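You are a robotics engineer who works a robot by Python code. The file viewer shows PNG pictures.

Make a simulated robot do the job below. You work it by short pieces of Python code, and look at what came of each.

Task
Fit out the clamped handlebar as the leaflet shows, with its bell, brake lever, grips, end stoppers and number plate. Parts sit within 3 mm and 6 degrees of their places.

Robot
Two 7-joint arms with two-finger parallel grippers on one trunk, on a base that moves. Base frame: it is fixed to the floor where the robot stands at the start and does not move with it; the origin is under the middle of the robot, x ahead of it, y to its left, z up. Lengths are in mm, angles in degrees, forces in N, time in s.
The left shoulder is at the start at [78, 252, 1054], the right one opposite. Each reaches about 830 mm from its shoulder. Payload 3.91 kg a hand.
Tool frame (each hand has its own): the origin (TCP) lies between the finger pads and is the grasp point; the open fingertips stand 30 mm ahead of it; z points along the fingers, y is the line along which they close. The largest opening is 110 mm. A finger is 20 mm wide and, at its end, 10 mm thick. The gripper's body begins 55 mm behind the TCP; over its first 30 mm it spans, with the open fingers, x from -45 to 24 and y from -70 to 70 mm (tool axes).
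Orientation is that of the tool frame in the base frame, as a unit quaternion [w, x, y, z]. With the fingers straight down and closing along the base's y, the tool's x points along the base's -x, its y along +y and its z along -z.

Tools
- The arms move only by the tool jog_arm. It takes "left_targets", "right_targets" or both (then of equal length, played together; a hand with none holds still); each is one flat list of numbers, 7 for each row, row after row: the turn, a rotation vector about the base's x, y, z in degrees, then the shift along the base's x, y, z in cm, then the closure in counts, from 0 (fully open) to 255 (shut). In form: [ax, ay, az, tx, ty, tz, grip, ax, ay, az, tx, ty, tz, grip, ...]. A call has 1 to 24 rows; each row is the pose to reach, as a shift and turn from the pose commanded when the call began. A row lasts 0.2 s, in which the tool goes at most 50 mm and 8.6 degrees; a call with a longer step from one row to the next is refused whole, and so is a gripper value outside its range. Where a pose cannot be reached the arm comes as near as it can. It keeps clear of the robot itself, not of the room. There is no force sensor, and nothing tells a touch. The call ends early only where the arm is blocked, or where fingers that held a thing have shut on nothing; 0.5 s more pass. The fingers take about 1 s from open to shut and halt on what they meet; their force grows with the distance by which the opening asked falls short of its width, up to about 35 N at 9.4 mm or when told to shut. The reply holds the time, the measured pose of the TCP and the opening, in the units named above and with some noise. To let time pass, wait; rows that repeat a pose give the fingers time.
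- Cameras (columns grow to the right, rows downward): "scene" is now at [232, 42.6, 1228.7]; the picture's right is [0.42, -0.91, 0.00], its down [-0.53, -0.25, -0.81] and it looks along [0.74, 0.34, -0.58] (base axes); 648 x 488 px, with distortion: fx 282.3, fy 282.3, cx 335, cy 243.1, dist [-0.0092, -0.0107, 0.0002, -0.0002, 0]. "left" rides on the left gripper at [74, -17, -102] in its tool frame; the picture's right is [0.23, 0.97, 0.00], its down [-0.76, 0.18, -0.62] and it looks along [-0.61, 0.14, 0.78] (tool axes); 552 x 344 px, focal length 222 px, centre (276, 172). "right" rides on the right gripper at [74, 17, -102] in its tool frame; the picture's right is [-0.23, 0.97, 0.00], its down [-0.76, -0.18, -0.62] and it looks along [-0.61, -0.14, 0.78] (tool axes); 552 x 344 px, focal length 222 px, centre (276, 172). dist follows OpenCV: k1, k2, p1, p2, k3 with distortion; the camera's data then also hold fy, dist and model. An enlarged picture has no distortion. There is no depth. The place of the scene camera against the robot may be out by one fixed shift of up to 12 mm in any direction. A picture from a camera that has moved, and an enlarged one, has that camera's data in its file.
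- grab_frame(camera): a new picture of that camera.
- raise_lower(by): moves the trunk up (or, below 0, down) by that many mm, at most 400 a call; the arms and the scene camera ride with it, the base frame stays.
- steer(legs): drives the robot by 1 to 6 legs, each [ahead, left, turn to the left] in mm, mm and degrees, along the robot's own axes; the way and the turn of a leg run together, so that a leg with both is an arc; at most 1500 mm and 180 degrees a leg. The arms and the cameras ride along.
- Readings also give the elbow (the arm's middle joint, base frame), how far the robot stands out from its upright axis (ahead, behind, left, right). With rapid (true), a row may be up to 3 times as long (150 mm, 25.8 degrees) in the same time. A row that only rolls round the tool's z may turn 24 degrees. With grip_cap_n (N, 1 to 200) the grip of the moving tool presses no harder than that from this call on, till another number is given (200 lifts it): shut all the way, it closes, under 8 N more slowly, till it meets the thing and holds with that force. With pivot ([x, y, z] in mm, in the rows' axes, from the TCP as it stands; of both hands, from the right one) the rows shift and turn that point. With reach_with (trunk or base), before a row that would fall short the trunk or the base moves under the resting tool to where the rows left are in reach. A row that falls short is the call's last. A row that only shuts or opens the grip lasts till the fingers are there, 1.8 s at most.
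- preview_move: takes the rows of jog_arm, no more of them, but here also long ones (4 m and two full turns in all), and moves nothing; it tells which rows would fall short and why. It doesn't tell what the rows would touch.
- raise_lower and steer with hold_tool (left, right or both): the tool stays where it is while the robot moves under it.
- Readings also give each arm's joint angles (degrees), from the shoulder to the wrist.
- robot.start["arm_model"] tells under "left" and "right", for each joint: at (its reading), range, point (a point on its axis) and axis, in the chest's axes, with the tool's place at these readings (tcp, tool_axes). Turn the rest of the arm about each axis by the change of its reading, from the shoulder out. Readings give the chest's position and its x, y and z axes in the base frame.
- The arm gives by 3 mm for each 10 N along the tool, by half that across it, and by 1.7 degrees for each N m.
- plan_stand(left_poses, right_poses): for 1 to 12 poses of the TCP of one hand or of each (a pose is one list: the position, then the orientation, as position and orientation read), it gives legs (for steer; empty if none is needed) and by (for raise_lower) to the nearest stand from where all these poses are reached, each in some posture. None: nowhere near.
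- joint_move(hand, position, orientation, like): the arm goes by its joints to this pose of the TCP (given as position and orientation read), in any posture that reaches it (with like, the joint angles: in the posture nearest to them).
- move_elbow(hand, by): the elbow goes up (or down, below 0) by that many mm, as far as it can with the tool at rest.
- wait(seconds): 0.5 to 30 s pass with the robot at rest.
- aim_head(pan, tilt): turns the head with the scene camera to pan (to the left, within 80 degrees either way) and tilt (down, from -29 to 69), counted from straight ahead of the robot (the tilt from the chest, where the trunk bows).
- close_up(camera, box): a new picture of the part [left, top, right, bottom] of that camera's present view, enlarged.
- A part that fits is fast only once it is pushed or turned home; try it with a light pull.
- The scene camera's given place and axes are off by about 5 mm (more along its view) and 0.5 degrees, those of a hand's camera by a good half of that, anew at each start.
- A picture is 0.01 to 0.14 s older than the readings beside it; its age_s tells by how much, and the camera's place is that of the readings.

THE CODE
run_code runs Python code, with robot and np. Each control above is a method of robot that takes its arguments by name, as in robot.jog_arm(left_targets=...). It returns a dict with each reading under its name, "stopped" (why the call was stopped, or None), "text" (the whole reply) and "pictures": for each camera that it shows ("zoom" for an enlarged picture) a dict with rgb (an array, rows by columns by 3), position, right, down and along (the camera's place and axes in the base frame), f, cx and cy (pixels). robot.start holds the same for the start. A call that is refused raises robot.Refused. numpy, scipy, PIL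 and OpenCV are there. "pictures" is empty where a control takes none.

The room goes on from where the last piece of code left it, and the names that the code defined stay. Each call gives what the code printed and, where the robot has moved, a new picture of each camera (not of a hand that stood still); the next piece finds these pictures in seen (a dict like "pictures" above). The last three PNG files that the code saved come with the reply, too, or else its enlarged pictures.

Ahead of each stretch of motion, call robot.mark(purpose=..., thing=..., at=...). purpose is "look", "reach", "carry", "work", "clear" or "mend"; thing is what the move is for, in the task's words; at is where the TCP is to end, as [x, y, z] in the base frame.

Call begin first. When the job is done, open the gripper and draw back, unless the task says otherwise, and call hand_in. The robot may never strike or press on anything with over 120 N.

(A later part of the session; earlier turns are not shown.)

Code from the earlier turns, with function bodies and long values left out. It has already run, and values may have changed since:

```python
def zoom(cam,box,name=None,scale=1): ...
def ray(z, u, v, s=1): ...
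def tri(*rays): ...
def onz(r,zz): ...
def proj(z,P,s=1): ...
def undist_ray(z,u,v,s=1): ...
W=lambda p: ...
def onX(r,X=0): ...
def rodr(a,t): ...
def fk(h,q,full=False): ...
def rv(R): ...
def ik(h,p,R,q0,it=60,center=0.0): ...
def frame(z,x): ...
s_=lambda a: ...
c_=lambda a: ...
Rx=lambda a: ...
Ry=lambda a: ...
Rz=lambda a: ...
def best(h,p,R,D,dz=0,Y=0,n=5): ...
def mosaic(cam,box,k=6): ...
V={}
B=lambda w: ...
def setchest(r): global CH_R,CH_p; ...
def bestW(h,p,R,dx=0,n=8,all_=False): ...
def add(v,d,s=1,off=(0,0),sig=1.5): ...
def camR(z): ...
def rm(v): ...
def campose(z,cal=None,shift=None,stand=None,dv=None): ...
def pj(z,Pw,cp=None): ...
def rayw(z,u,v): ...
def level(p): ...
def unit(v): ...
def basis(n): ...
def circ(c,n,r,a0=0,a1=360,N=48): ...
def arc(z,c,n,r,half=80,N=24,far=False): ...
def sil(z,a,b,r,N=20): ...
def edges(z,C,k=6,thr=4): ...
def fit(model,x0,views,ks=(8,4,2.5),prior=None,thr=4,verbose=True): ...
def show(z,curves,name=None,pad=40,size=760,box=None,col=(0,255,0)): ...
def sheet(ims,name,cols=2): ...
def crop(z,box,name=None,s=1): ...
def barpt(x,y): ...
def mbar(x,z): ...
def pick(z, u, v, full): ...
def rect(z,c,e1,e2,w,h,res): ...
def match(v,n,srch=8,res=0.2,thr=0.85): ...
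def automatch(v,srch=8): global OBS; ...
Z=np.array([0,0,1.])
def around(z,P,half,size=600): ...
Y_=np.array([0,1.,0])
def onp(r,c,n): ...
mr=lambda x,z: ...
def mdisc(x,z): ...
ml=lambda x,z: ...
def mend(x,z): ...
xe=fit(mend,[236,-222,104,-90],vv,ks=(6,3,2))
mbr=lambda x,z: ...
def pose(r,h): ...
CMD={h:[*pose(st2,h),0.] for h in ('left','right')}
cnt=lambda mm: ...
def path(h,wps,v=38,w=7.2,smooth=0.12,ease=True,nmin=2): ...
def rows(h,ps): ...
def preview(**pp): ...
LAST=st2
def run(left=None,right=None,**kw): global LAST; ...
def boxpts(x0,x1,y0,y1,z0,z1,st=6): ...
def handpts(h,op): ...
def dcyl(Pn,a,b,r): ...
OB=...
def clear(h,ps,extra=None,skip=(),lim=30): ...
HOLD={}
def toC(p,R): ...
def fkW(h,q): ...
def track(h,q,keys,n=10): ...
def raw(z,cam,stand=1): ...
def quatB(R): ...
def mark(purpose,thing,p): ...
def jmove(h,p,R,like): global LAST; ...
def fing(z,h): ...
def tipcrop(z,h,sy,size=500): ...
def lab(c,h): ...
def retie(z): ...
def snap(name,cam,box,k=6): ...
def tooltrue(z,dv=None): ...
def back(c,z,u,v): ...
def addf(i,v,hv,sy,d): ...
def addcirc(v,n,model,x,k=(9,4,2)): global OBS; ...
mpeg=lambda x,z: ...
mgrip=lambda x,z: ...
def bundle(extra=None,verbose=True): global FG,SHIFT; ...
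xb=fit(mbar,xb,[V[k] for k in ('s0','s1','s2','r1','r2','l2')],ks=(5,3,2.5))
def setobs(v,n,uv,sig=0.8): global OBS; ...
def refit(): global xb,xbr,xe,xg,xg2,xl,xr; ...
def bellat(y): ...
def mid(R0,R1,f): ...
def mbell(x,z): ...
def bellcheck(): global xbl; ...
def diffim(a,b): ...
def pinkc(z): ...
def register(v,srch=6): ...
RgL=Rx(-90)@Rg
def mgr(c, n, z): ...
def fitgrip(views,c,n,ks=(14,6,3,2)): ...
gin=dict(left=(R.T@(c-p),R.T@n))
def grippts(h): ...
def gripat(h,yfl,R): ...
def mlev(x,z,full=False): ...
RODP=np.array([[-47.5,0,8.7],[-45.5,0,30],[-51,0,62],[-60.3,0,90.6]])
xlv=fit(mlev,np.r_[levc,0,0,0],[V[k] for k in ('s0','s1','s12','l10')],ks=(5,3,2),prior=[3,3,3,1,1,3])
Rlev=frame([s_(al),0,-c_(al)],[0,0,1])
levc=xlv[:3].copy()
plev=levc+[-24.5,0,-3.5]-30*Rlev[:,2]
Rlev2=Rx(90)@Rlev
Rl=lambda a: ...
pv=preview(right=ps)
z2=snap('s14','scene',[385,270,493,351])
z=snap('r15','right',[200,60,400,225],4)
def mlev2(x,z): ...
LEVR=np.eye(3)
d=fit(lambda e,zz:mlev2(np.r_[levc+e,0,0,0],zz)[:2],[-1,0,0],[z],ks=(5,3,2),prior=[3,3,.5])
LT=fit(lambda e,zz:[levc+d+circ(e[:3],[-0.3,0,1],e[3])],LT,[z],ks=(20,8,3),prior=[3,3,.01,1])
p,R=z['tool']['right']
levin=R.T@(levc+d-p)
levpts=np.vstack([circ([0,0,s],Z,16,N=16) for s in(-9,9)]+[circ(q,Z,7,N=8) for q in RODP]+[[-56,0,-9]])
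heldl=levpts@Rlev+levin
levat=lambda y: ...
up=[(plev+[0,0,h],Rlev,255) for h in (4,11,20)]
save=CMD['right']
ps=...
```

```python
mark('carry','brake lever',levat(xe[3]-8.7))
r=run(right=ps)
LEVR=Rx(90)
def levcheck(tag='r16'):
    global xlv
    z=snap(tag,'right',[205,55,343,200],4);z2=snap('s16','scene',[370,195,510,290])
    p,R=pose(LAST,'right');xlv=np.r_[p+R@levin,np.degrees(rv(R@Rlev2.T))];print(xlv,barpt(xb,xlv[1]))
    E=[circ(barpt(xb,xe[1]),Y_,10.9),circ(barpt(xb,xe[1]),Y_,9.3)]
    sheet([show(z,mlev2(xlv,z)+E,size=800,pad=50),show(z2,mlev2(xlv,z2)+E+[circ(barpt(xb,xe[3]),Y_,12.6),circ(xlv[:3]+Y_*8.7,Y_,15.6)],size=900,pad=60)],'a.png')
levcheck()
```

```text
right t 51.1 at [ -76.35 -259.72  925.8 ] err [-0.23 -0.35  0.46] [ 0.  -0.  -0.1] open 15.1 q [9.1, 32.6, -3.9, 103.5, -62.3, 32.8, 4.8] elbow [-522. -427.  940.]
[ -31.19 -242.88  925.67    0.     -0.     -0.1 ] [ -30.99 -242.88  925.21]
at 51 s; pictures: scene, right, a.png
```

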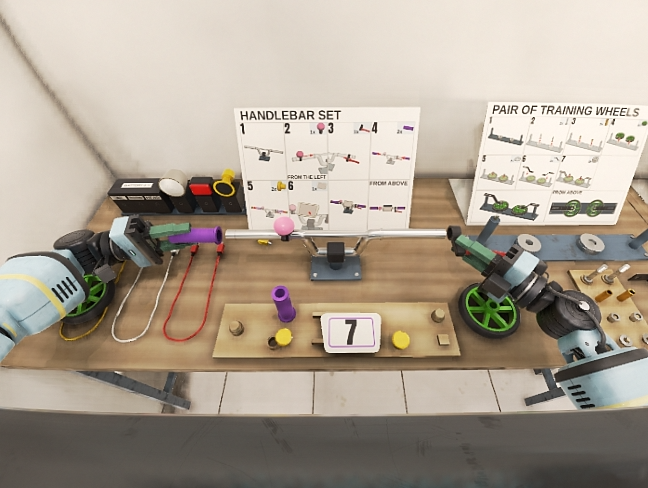

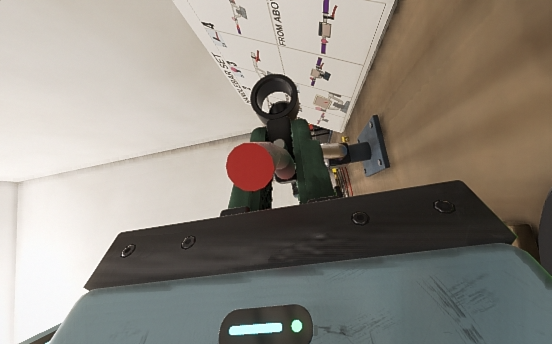

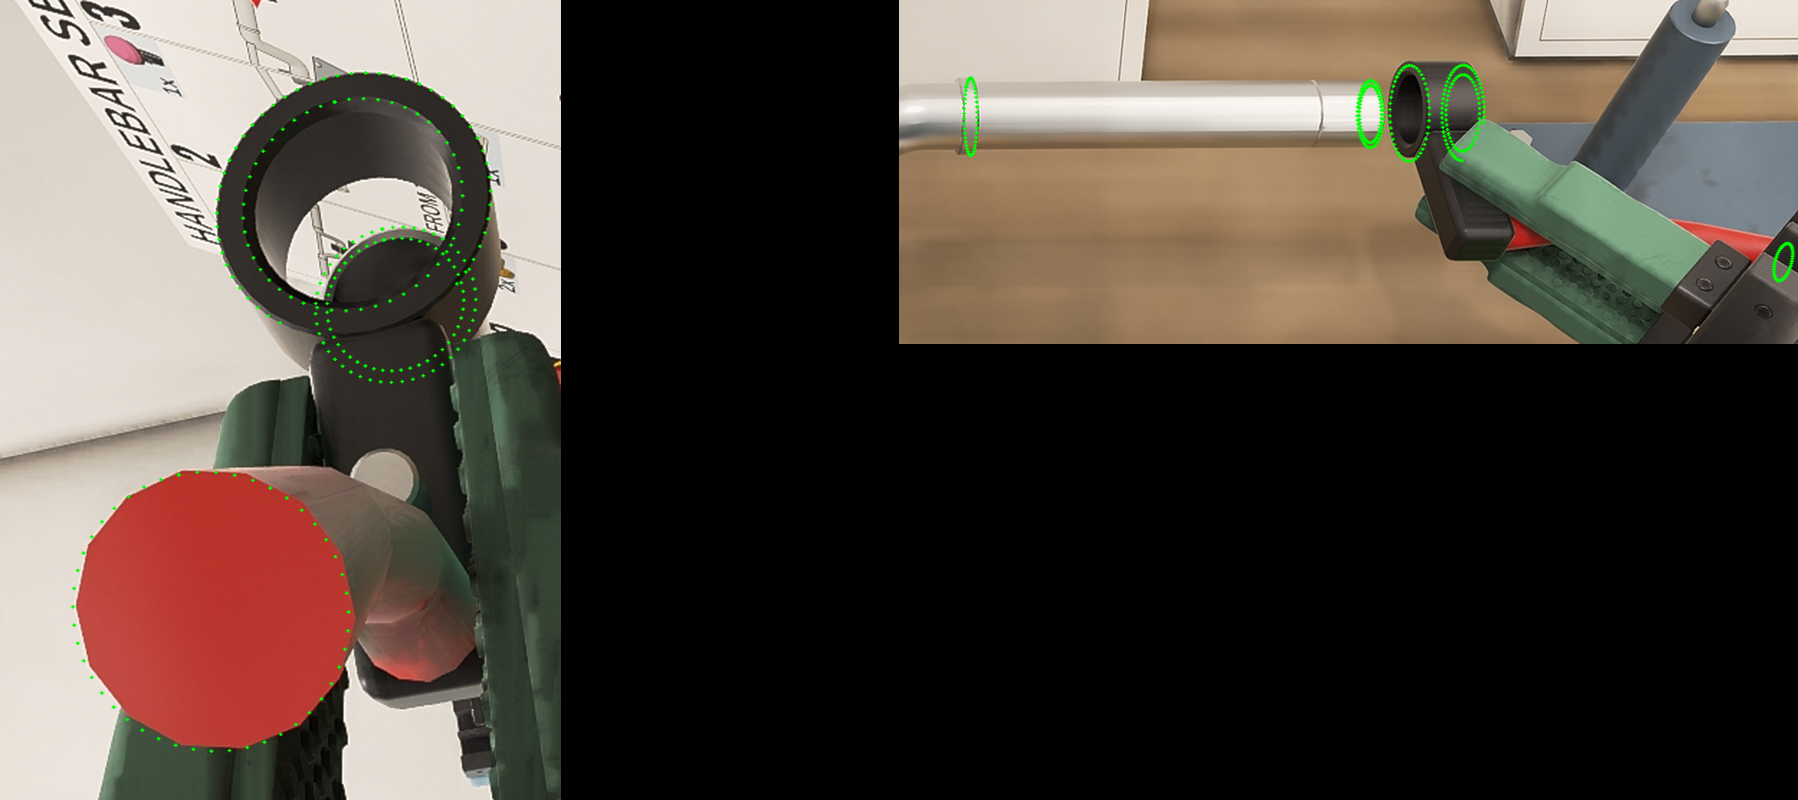

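```python
z=snap('r17','right',[205,0,400,180]);register('r17');z2=snap('s17','scene',[230,102,510,290]);register('s17')
pt,Rt=tooltrue(z);print('ring by registered hand',pt+Rt@levin-barpt(xb,-243))
xlv=np.r_[pt+Rt@levin,0,0,0]
d1=fit(lambda e,zz:[circ(xlv[:3]+[e[0],-8.7,e[1]],Y_,12.46),circ(xlv[:3]+[e[0],-8.7,e[1]],Y_,15.6)],[0,0],[z],ks=(5,3,2))
mb=lambda e,zz:[circ(barpt(xb,xe[1])+[e[0],0,e[1]],Y_,10.95,-70,35,24)]
d2=fit(mb,[0,0],[z],ks=(4,3,2))
up_=unit(np.cross(campose(z2)[0]-barpt(xb,-230),Y_));up_*=np.sign(up_[2]);print(up_)
m3=lambda e,zz:[circ(xlv[:3]+up_*e[0]+Y_*(8.7+e[1]),Y_,e[2])];d3=fit(m3,[0.5,0,15.7],[z2],ks=(4,2),prior=[9,9,.2])
m4=lambda e,zz:sil(zz,barpt(xb,-220)+up_*e[0],barpt(xb,-160)+up_*e[0],e[1]);d4=fit(m4,[0,11],[z2],ks=(3,2))
print('hand: ring-bar',xlv[[0,2]]+d1-barpt(xb,xe[1])[[0,2]]-d2,'scene',(xlv[:3]-barpt(xb,-243))@up_+d3[0]-d4[0])
sheet([show(z,mb(d2,z),size=700,pad=50),show(z2,m3(d3,z2)+m4(d4,z2),size=900)],'a.png')
```

```text
r17 16 features, dv [-0.02  0.07  1.19] [-0.03  0.03 -0.04] med 0.240220206445116
s17 24 features, dv [ 0.02  0.05 -0.09] [ 0.    0.01 -0.  ] med 0.06701475963635062
ring by registered hand [-0.12  0.15  1.55]
fit [ 0.07 -0.03] n,med [(88, 0.85)]
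fit [-0.52  0.15] n,med [(24, 0.29)]
[ 0.78 -0.    0.63]
fit [ 0.28  0.79 15.71] n,med [(44, 0.29)]
fit [-0.11 10.88] n,med [(31, 0.25)]
hand: ring-bar [0.43 1.37] scene 1.2741934137798228
at 51 s; pictures: a.png
```

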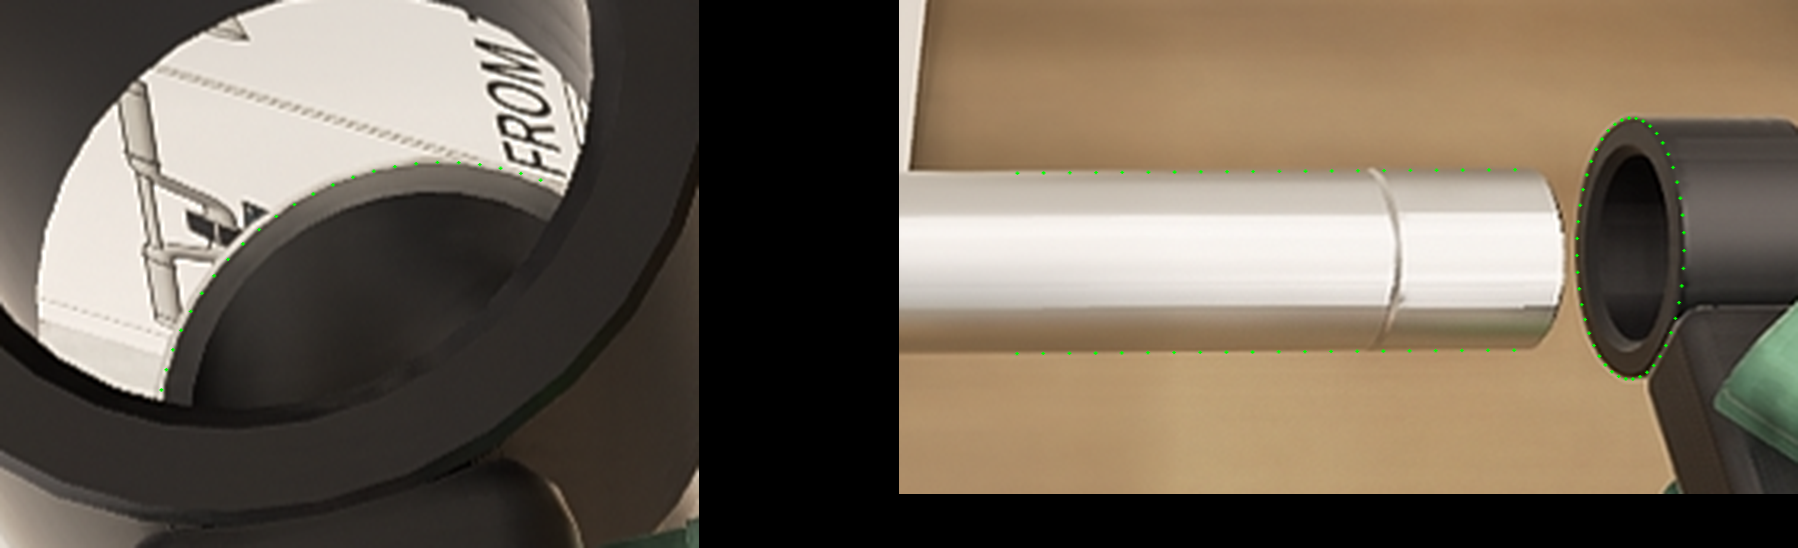

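```python
p0=CMD['right'][0]+[-0.45,0,-1.4]
r=run(right=[(p0+[0,d,0],Rlev2,255) for d in (2,5,8,10,12,14,16,19,23,28,33)])
levcheck()
```

```text
right t 53.6 at [ -76.71 -225.19  924.7 ] err [-0.14  1.18  0.76] [-0.03  0.11 -0.2 ] open 15.1 q [10.1, 31.5, -8.7, 105.5, -65.9, 28.0, 6.6] elbow [-518. -421.  934.]
[ -31.52 -208.42  924.48   -0.03    0.11   -0.2 ] [ -30.93 -208.42  925.21]
at 54 s; pictures: scene, right, a.png
```

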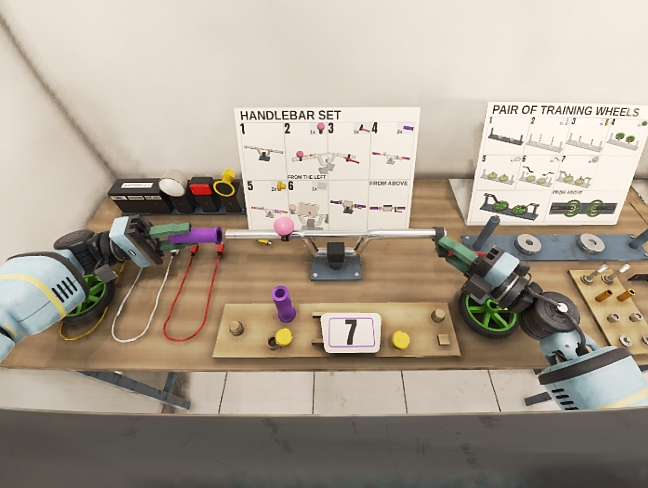

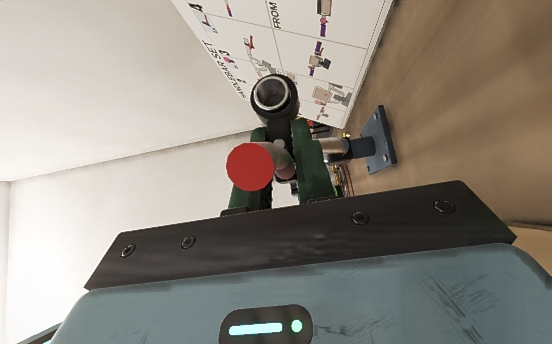

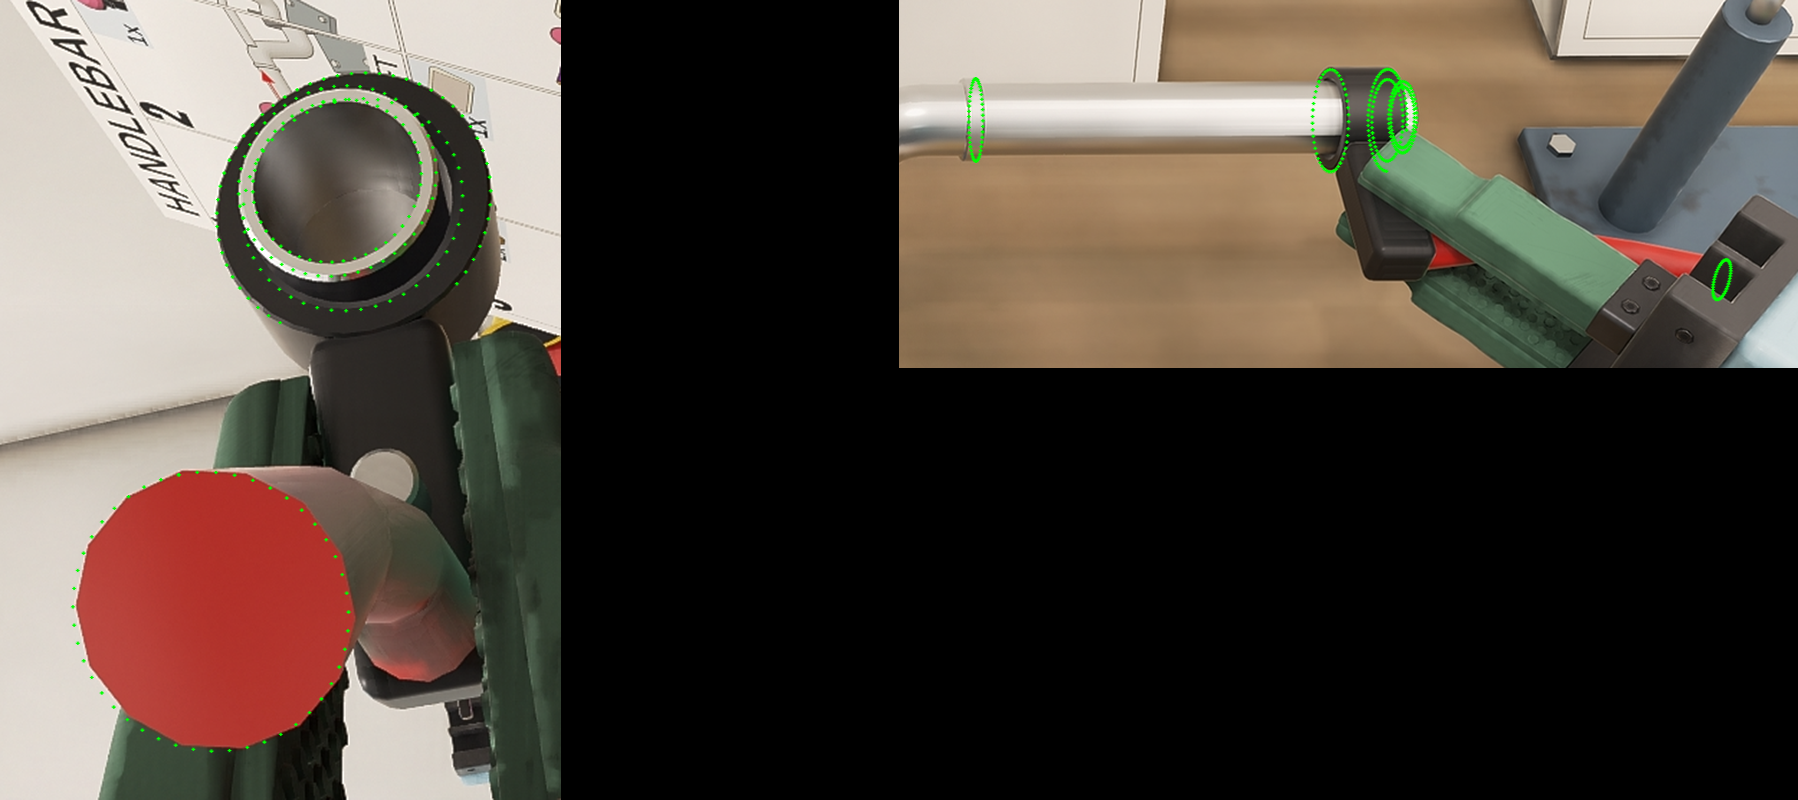

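```python
mark('work','brake lever',levat(xe[3]-8))
p1=CMD['right'][0].copy()
al_=lambda d:(p1+[0.0018*d,d,0],Rlev2,255)
r=run(right=[al_(d) for d in (5,14,27,41,55,69,82,92,99,104,107,110,112,114)])
levcheck()
```

```text
right t 56.7 at [ -75.22 -119.35  925.6 ] err [ 1.14 -6.98  1.66] [-0.04 -0.07 -0.18] open 15.1 q [19.0, 31.4, -30.3, 108.8, -87.8, 8.7, 26.4] elbow [-479. -412.  931.]
[ -30.04 -102.56  925.51   -0.04   -0.07   -0.18] [ -30.74 -102.56  925.19]
at 57 s; pictures: scene, right, a.png
```

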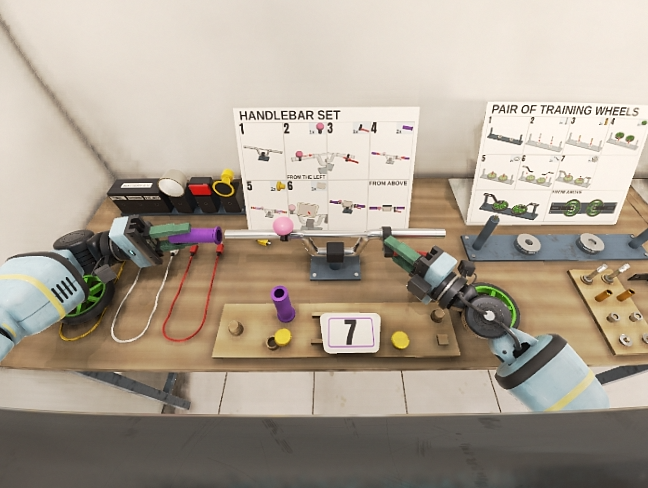

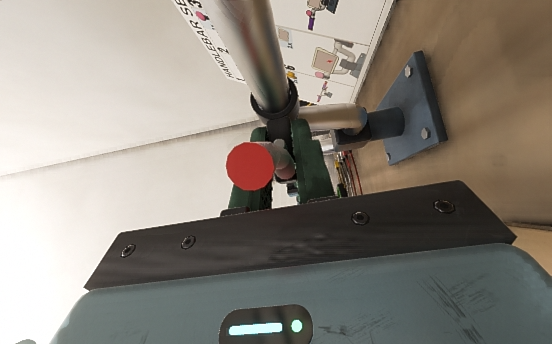

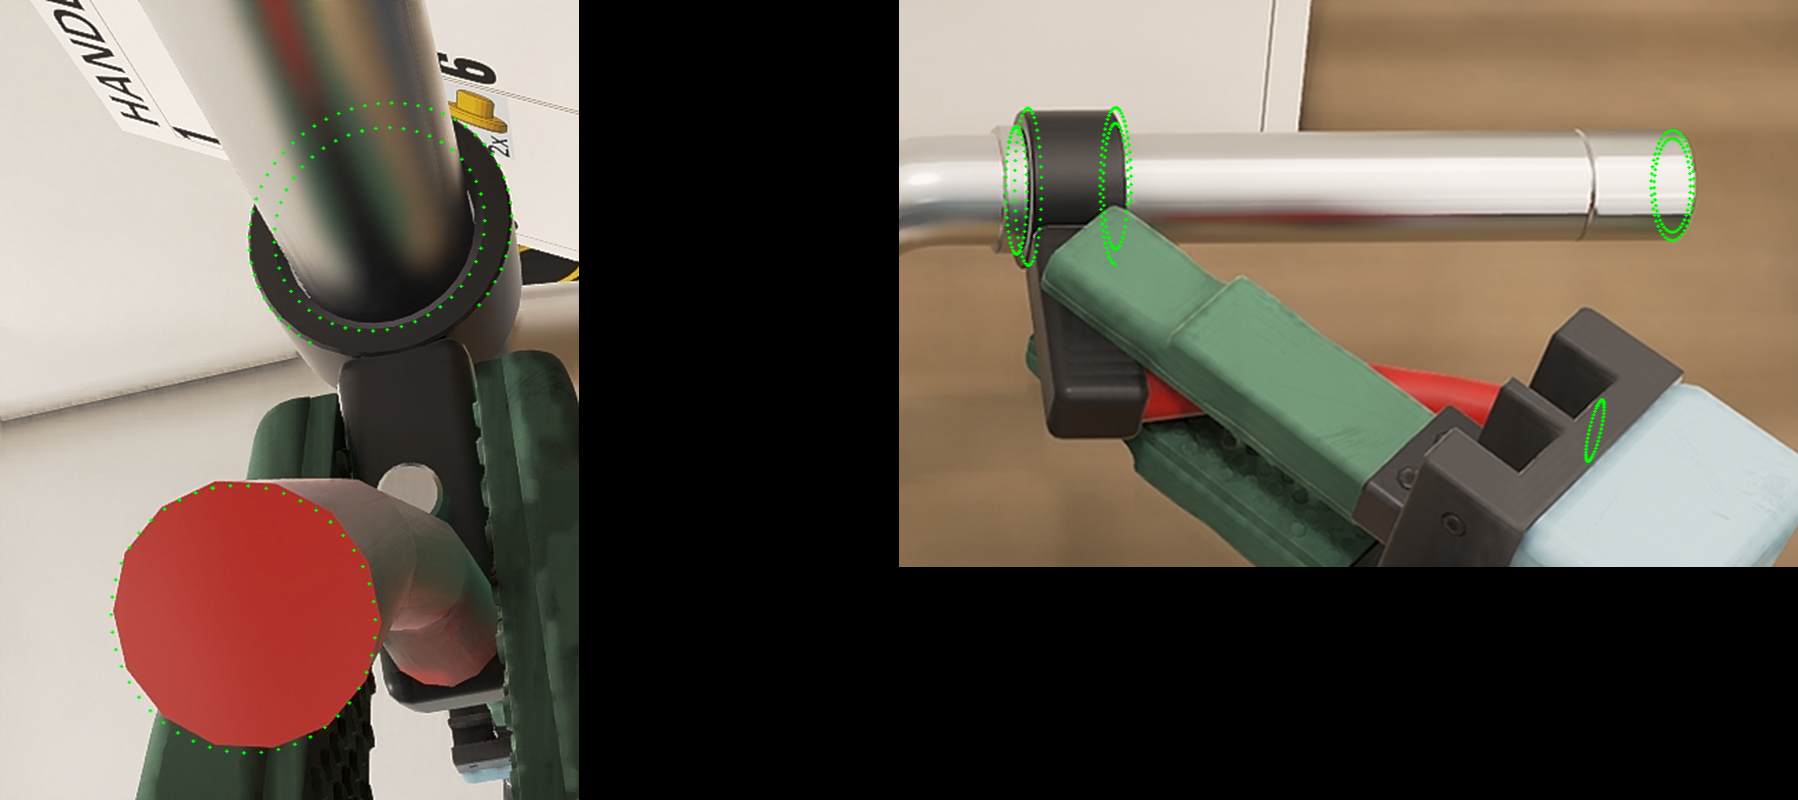

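```python
z2=snap('s18','scene',[230,102,510,290]);register('s18')
c=around(z2,barpt(xb,-97),22,800);c2=around(z2,barpt(xb,104),22,800)
c3=around(V['s9'],barpt(xb,-97),22,800);c4=around(V['s17'],barpt(xb,-243),22,800)
sheet([c['rgb'],c2['rgb'],c3['rgb'],c4['rgb']],'a.png')
mm=lambda e,zz:[arc(zz,barpt(xb,e[0]),Y_,15.7,80)[:14],arc(zz,barpt(xb,e[1]),Y_,15.7,80)[:14],arc(zz,barpt(xb,e[0]),Y_,15.7,80)[10:],arc(zz,barpt(xb,e[1]),Y_,15.7,80)[10:]]
fit(mm,[-93,-110.5],[z2],ks=(4,2));
```

```text
s18 24 features, dv [ 0.03  0.07 -0.05] [0.   0.01 0.  ] med 0.046401110226383935
fit [ -92.12 -109.99] n,med [(39, 0.37)]
at 57 s; pictures: a.png
```

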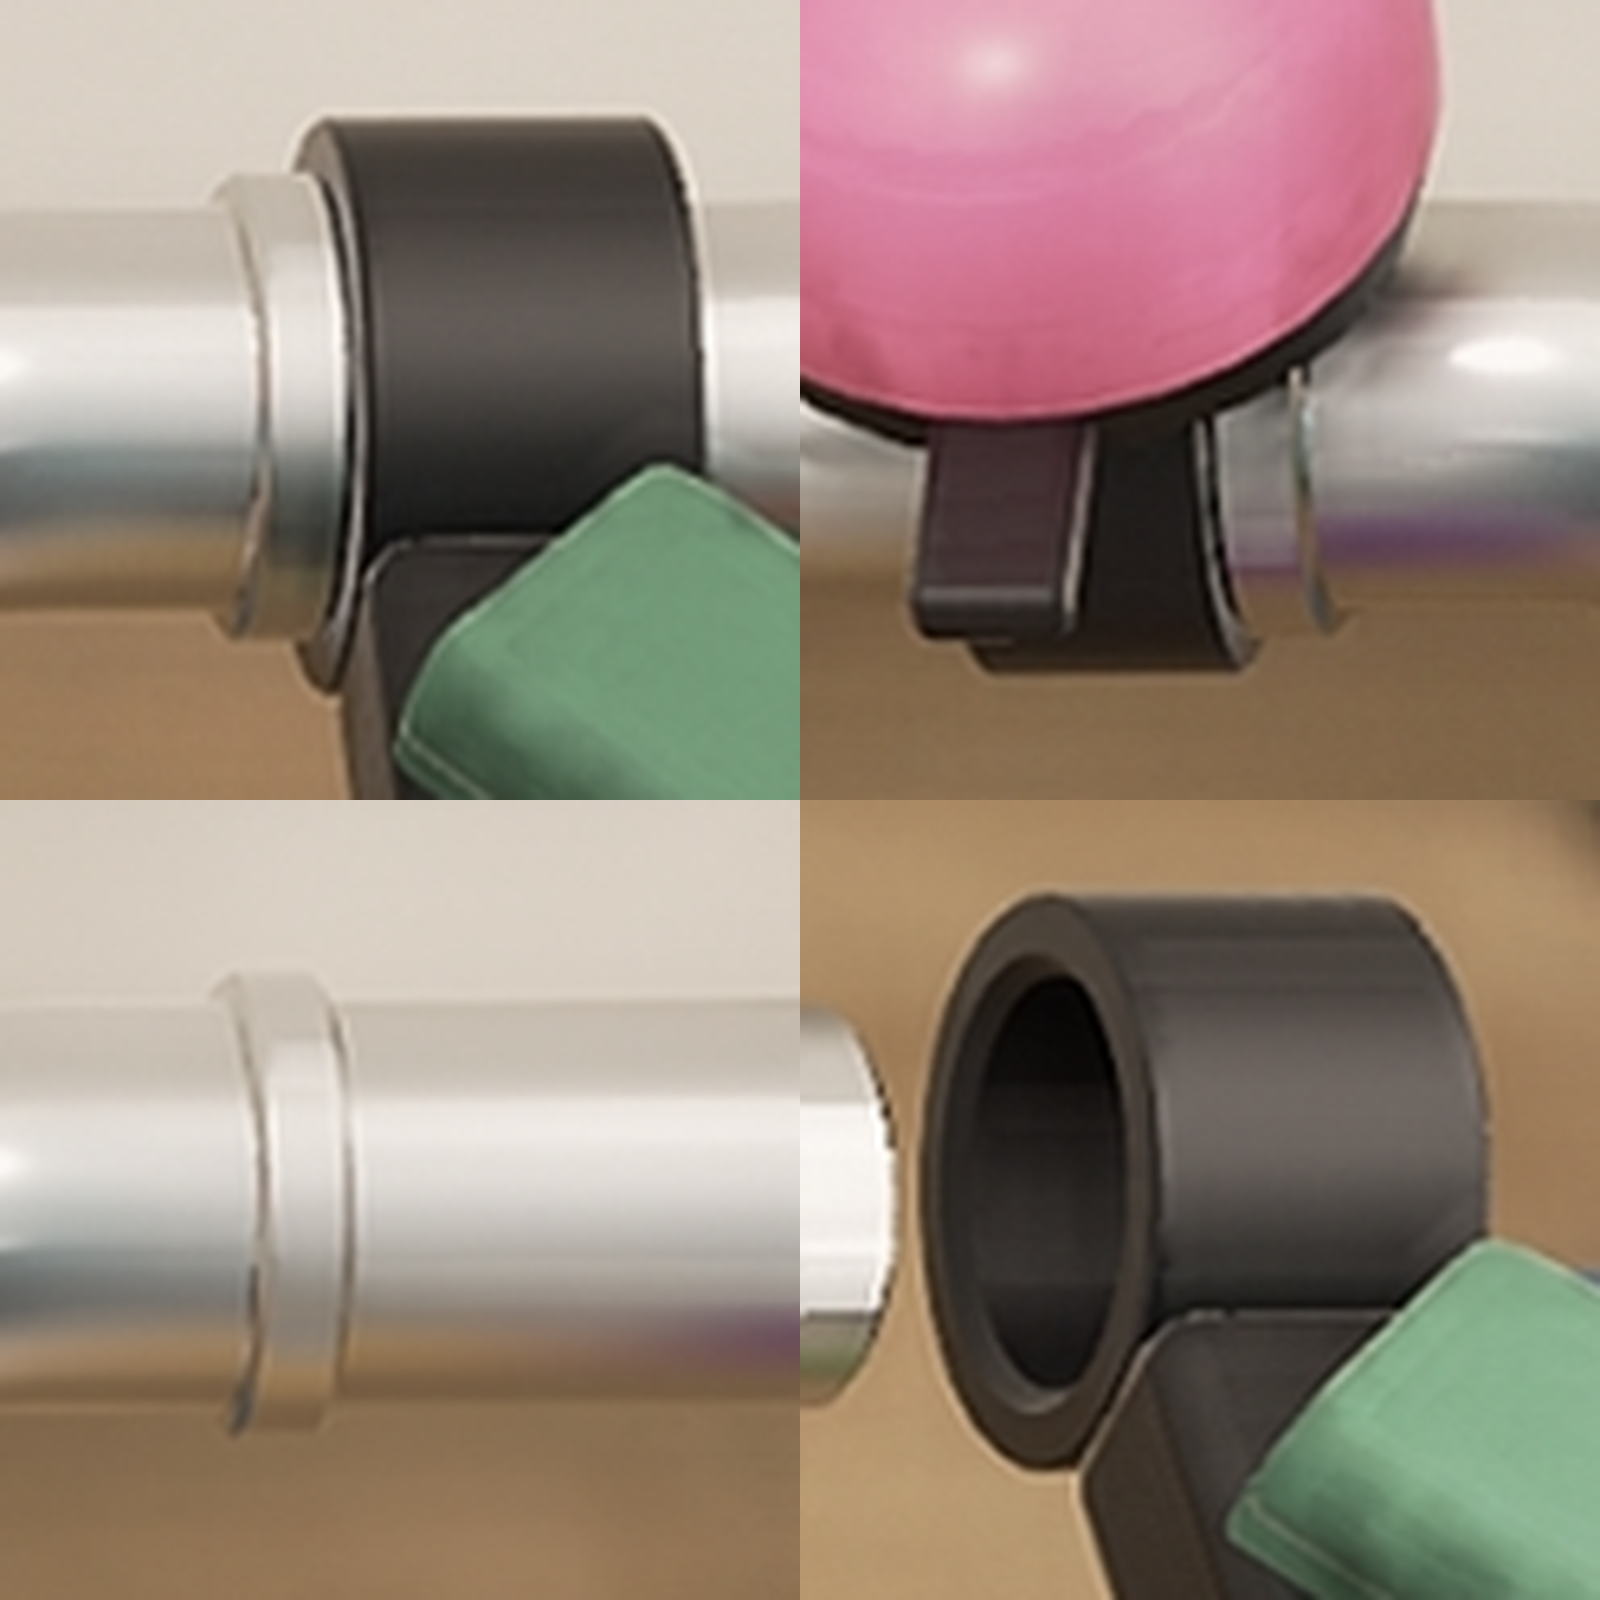

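```python
za=snap('ra','right',[200,0,476,172],2)
r=run(right=[al_(d) for d in (110,107,105)])
zb=snap('rb','right',[200,0,476,172],2);z2=snap('s19','scene',[230,102,510,290]);register('s19')
fit(mm,[-93,-110.5],[z2],ks=(6,4,2));
sheet([diffim(za['rgb'],zb['rgb']),around(z2,barpt(xb,-97),22,500)['rgb']],'a.png')
```

```text
right t 57.5 at [ -75.16 -119.47  925.6 ] err [1.22 1.9  1.66] [-0.04 -0.07 -0.18] open 15.1 q [18.3, 31.0, -29.2, 108.7, -85.5, 9.7, 23.8] elbow [-477. -408.  931.]
s19 24 features, dv [ 0.11 -0.14 -0.1 ] [0.01 0.01 0.01] med 0.05438255416481752
fit [ -91.05 -109.95] n,med [(39, 0.57)]
at 57 s; pictures: scene, a.png
```

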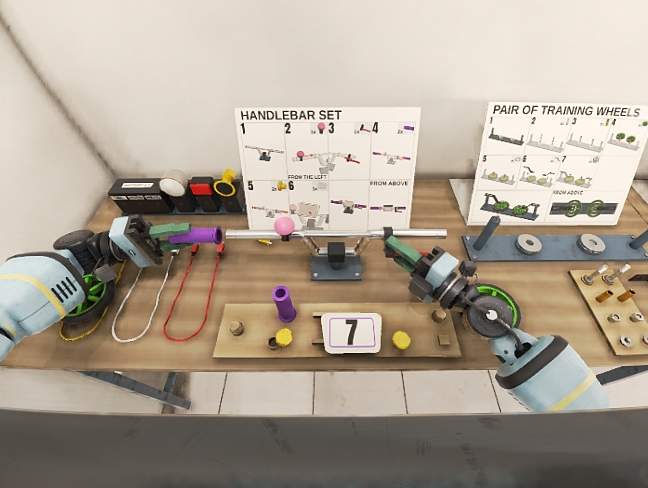

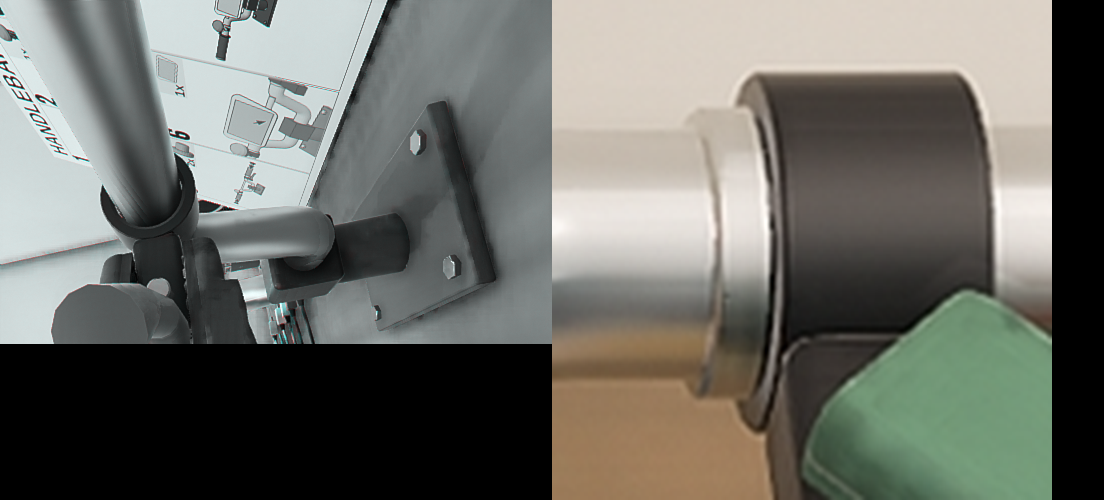

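```python
lc=barpt(xb,-101.1)
OB['rod']=(lc+Rx(90)@RODP[2],lc+Rx(90)@RODP[3],6);OB['rod2']=(lc+Rx(90)@RODP[0],lc+Rx(90)@RODP[2],7);OB['lblock']=(lc,lc+[-56,0,0],10)
pn=al_(107)[0]+[0.5,0,0.5]
rel=[(pn,Rlev2,255),(pn,Rlev2,cnt(48))]
save=CMD['right'];CMD['right']=list(rel[-1])
ps=rel+path('right',[(pn+[-75,-25,0],Rlev2,cnt(60))],v=28)
CMD['right']=save
clear('right',ps[1:]);pv=preview(right=ps);assert 'every row' in pv['text']
mark('clear','brake lever',ps[-1][0])
r=run(right=ps)
z2=snap('s20','scene',[165,102,475,290]);register('s20')
z=snap('r20','right',[205,0,400,180]);register('r20')
xlv=fit(lambda x,zz:[circ(lc+rm(np.radians([0,x[0],x[1]]))@Rx(90)@LT[:3],Rx(90)@[-0.3,0,1],LT[3])],[0,0],[z],ks=(20,8,3))
sheet([show(zz,mlev2(np.r_[lc,0,0,0],zz),size=800,pad=50) for zz in (z,z2)],'a.png')
```

```text
rows 6 near: {('fing', 'bar'): (17.3, 0), ('fing', 'rod'): (21.3, 0), ('fing', 'rod2'): (16.3, 0), ('fing', 'lblock'): (13.3, 0), ('body', 'rod'): (7.6, 0), ('body', 'rod2'): (16.1, 0), ('body', 'Rstop'): (21.8, 4)}
preview: every row is in reach
right t 59.6 at [-150.87 -144.52  923.9 ] err [ 0.01 -0.15 -0.54] [-0.11 -0.03 -0.2 ] open 60.0 q [1.7, 33.0, -20.2, 119.7, -78.0, 11.9, 12.5] elbow [-561. -421.  940.]
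s20 24 features, dv [ 0.04 -0.15 -0.25] [0.01 0.   0.01] med 0.07809413043025872
r20 4 features, dv [-0.4   0.02 -0.15] [0.01 0.03 0.03] med 0.07068769347614534
fit [-0.12 -0.28] n,med [(21, 0.61)]
at 60 s; pictures: scene, right, a.png
```

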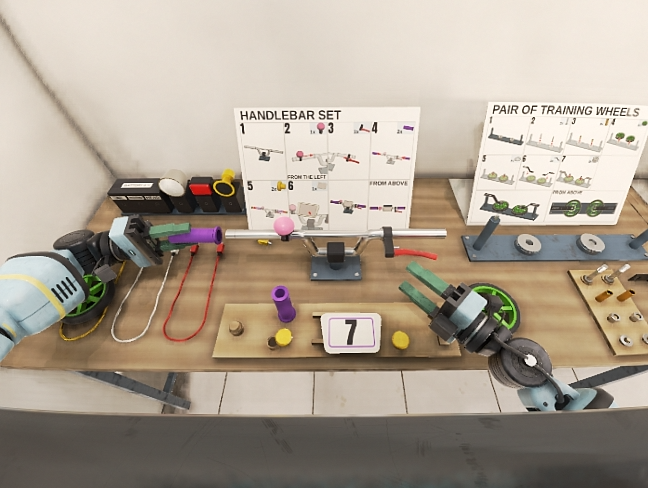

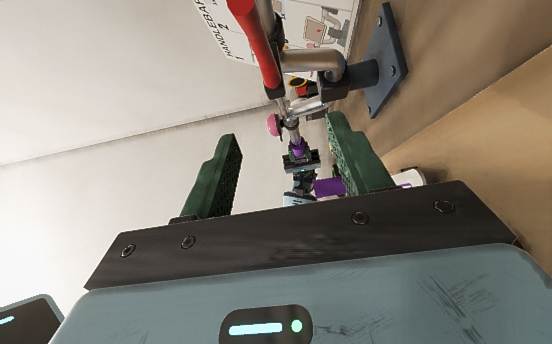

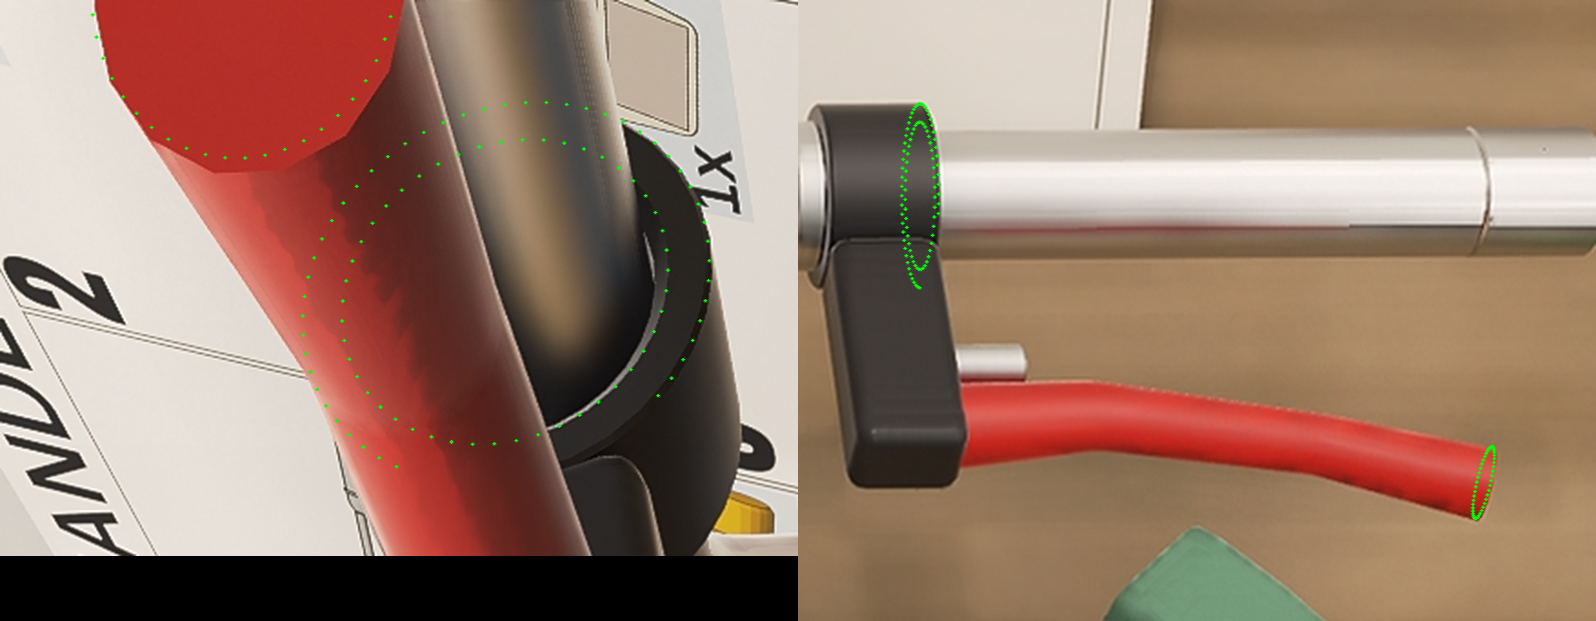

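```python
z=snap('l20','left',[170,0,400,215]);register('l20');z2=V['s20']
pt,Rt=tooltrue(z);c=pt+Rt@gin['left'][0];n=Rt@gin['left'][1];print('pred',c,n,c-n*99-barpt(xb,c[1]-99))
c,n,ms=fitgrip([z,z2],c,n,ks=(6,3,2));print('fit',c,np.degrees(n),'flange off',c-n*99-barpt(xb,c[1]-99),'end off',c-barpt(xb,c[1]))
m4=lambda e,zz:sil(zz,barpt(xb,228)+up_*e[0],barpt(xb,150)+up_*e[0],e[1]);d4=fit(m4,[0,11],[z2],ks=(3,2))
m5=lambda e,zz:sil(zz,barpt(xb,215)+Z*e[0],barpt(xb,130)+Z*e[0],e[1]);d5=fit(m5,[0,11],[z],ks=(5,3,2))
sheet([show(z,ms[0]+m5(d5,z),size=800),show(z2,ms[1]+m4(d4,z2),size=900)],'a.png')
```

```text
l20 10 features, dv [-0.43  0.35  0.2 ] [ 0.14 -0.01  0.02] med 0.17989722545411269
pred [-31.2  346.68 926.5 ] [0.01 1.   0.01] [-1.62  0.01  0.02]
fit [ 0.13 -0.28 -0.1  -0.15  0.14 15.3  18.98 97.51] n,med [(113, 0.29), (33, 0.53)]
fit [-31.08 346.4  926.4 ] [ 0.16 57.29  0.64] flange off [-1.24  0.01  0.16] end off [-1.14  0.    1.28]
fit [-0.12 10.82] n,med [(39, 0.49)]
fit [ 0.24 11.14] n,med [(37, 0.36)]
at 60 s; pictures: a.png
```

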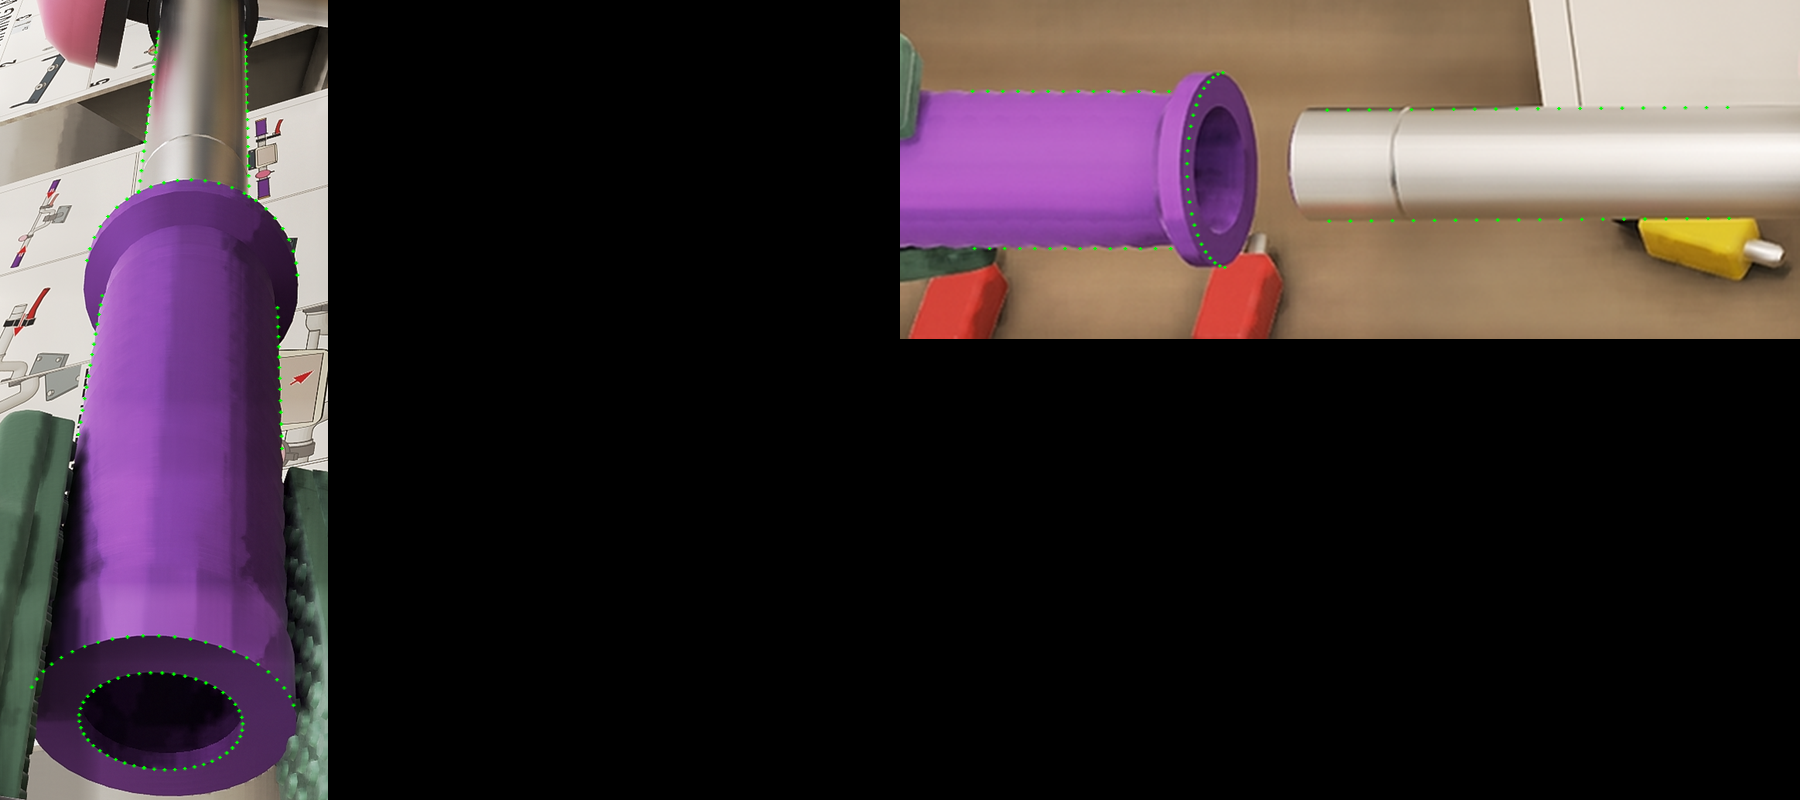

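```python
RgL2=Rx(-0.6)@RgL;p1=CMD['left'][0]+[1.1,0,-1.05]
gl=lambda d:(p1+[-0.0018*d,-d,0],RgL2,255)
mark('work','grip',gl(111.5)[0])
preview(left=[gl(20),gl(125)])
r=run(left=[gl(d) for d in (2,6,10,13,15,17,19,22,27,35,44,50)])
def gripcheck(h,tag):
    z=snap(h[0]+tag,h,[170,0,400,215],5);register(h[0]+tag);z2=snap('s'+tag,'scene',[175,102,510,290]);register('s'+tag)
    pt,Rt=tooltrue(z);c=pt+Rt@gin[h][0];n=Rt@gin[h][1];print('pred',c,np.degrees(n))
    c,n,ms=fitgrip([z,z2],c,n,ks=(8,4,2));f=c-n*99;print('fit',c,np.degrees(n),'flange',f,'off',f-barpt(xb,f[1]),'end off',c-barpt(xb,c[1]))
    sheet([show(z,ms[0],size=700),show(z2,ms[1]+[circ(c,n,16)],size=900,pad=60)],'a.png');return c,n
gripcheck('left','21');
```

```text
preview: every row is in reach
left t 62.2 at [-32.18 282.77 925.  ] err [-1.81  1.34  0.19] [ 0.11 -0.06 -0.36] open 30.2 q [44.0, 40.8, -29.9, 63.0, 141.9, -76.2, -11.7] elbow [-365.  460. 1004.]
l21 9 features, dv [ 0.64 -0.56  0.17] [-0.01  0.02  0.02] med 0.15019374122172735
s21 24 features, dv [ 0.02  0.08 -0.01] [-0.    0.01  0.  ] med 0.09242767928733997
pred [-29.82 297.3  925.14] [ 0.54 57.29 -0.  ]
fit [ 0.21 -0.37 -0.11 -0.11  0.18 15.28 18.95 97.88] n,med [(115, 0.23), (30, 0.51)]
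fit [-29.6  296.93 925.03] [ 0.43 57.29 -0.18] flange [-30.35 197.94 925.35] off [-0.15  0.    0.2 ] end off [ 0.42  0.   -0.1 ]
at 62 s; pictures: scene, left, a.png
```

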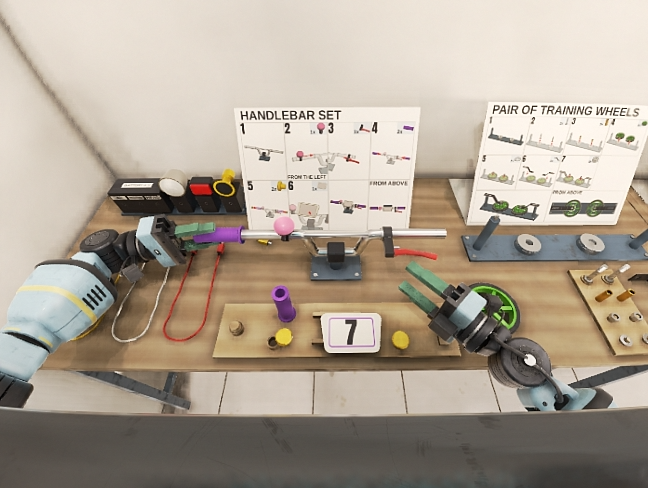

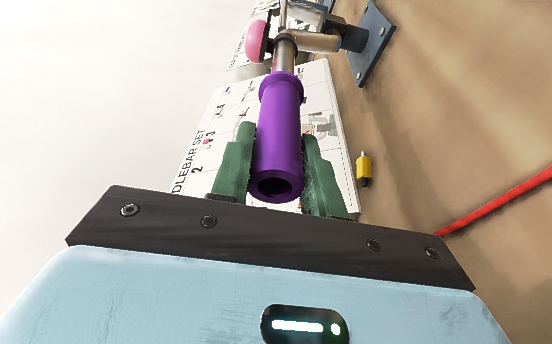

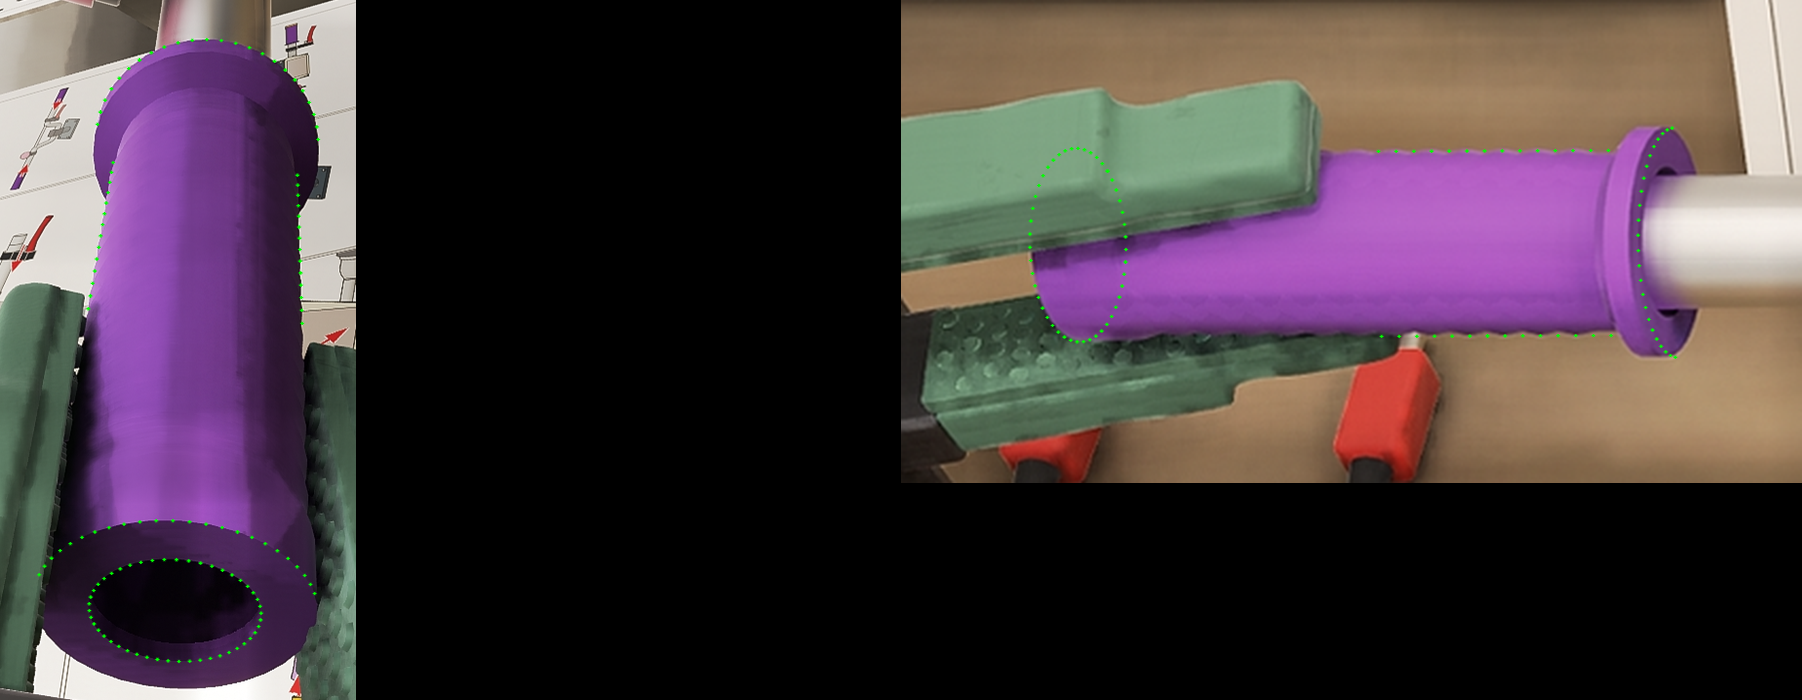

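```python
r=run(left=[gl(d) for d in (55,64,76,88,98,105,110,114,117,119.5)])
gripcheck('left','22');
```

```text
left t 64.4 at [-31.24 219.5  925.  ] err [-0.75  7.56  0.19] [ 0.19 -0.14  0.05] open 30.2 q [41.9, 37.5, -30.7, 71.5, 138.2, -66.9, -8.6] elbow [-371.  445.  986.]
l22 5 features, dv [-0.28 -0.27  0.1 ] [ 0.06  0.   -0.02] med 0.16151721386921739
s22 24 features, dv [ 0.09 -0.01 -0.04] [-0.    0.01 -0.01] med 0.08480582075645772
pred [-29.94 234.29 925.07] [ 0.17 57.3   0.14]
fit [-0.01 -0.2  -0.07  0.07  0.23 15.21 18.93 97.17] n,med [(109, 0.26), (42, 0.59)]
fit [-29.96 234.09 924.99] [ 0.24 57.3  -0.09] flange [-30.37 135.09 925.15] off [-0.06  0.   -0.  ] end off [ 0.18  0.   -0.15]
at 64 s; pictures: scene, left, a.png
```

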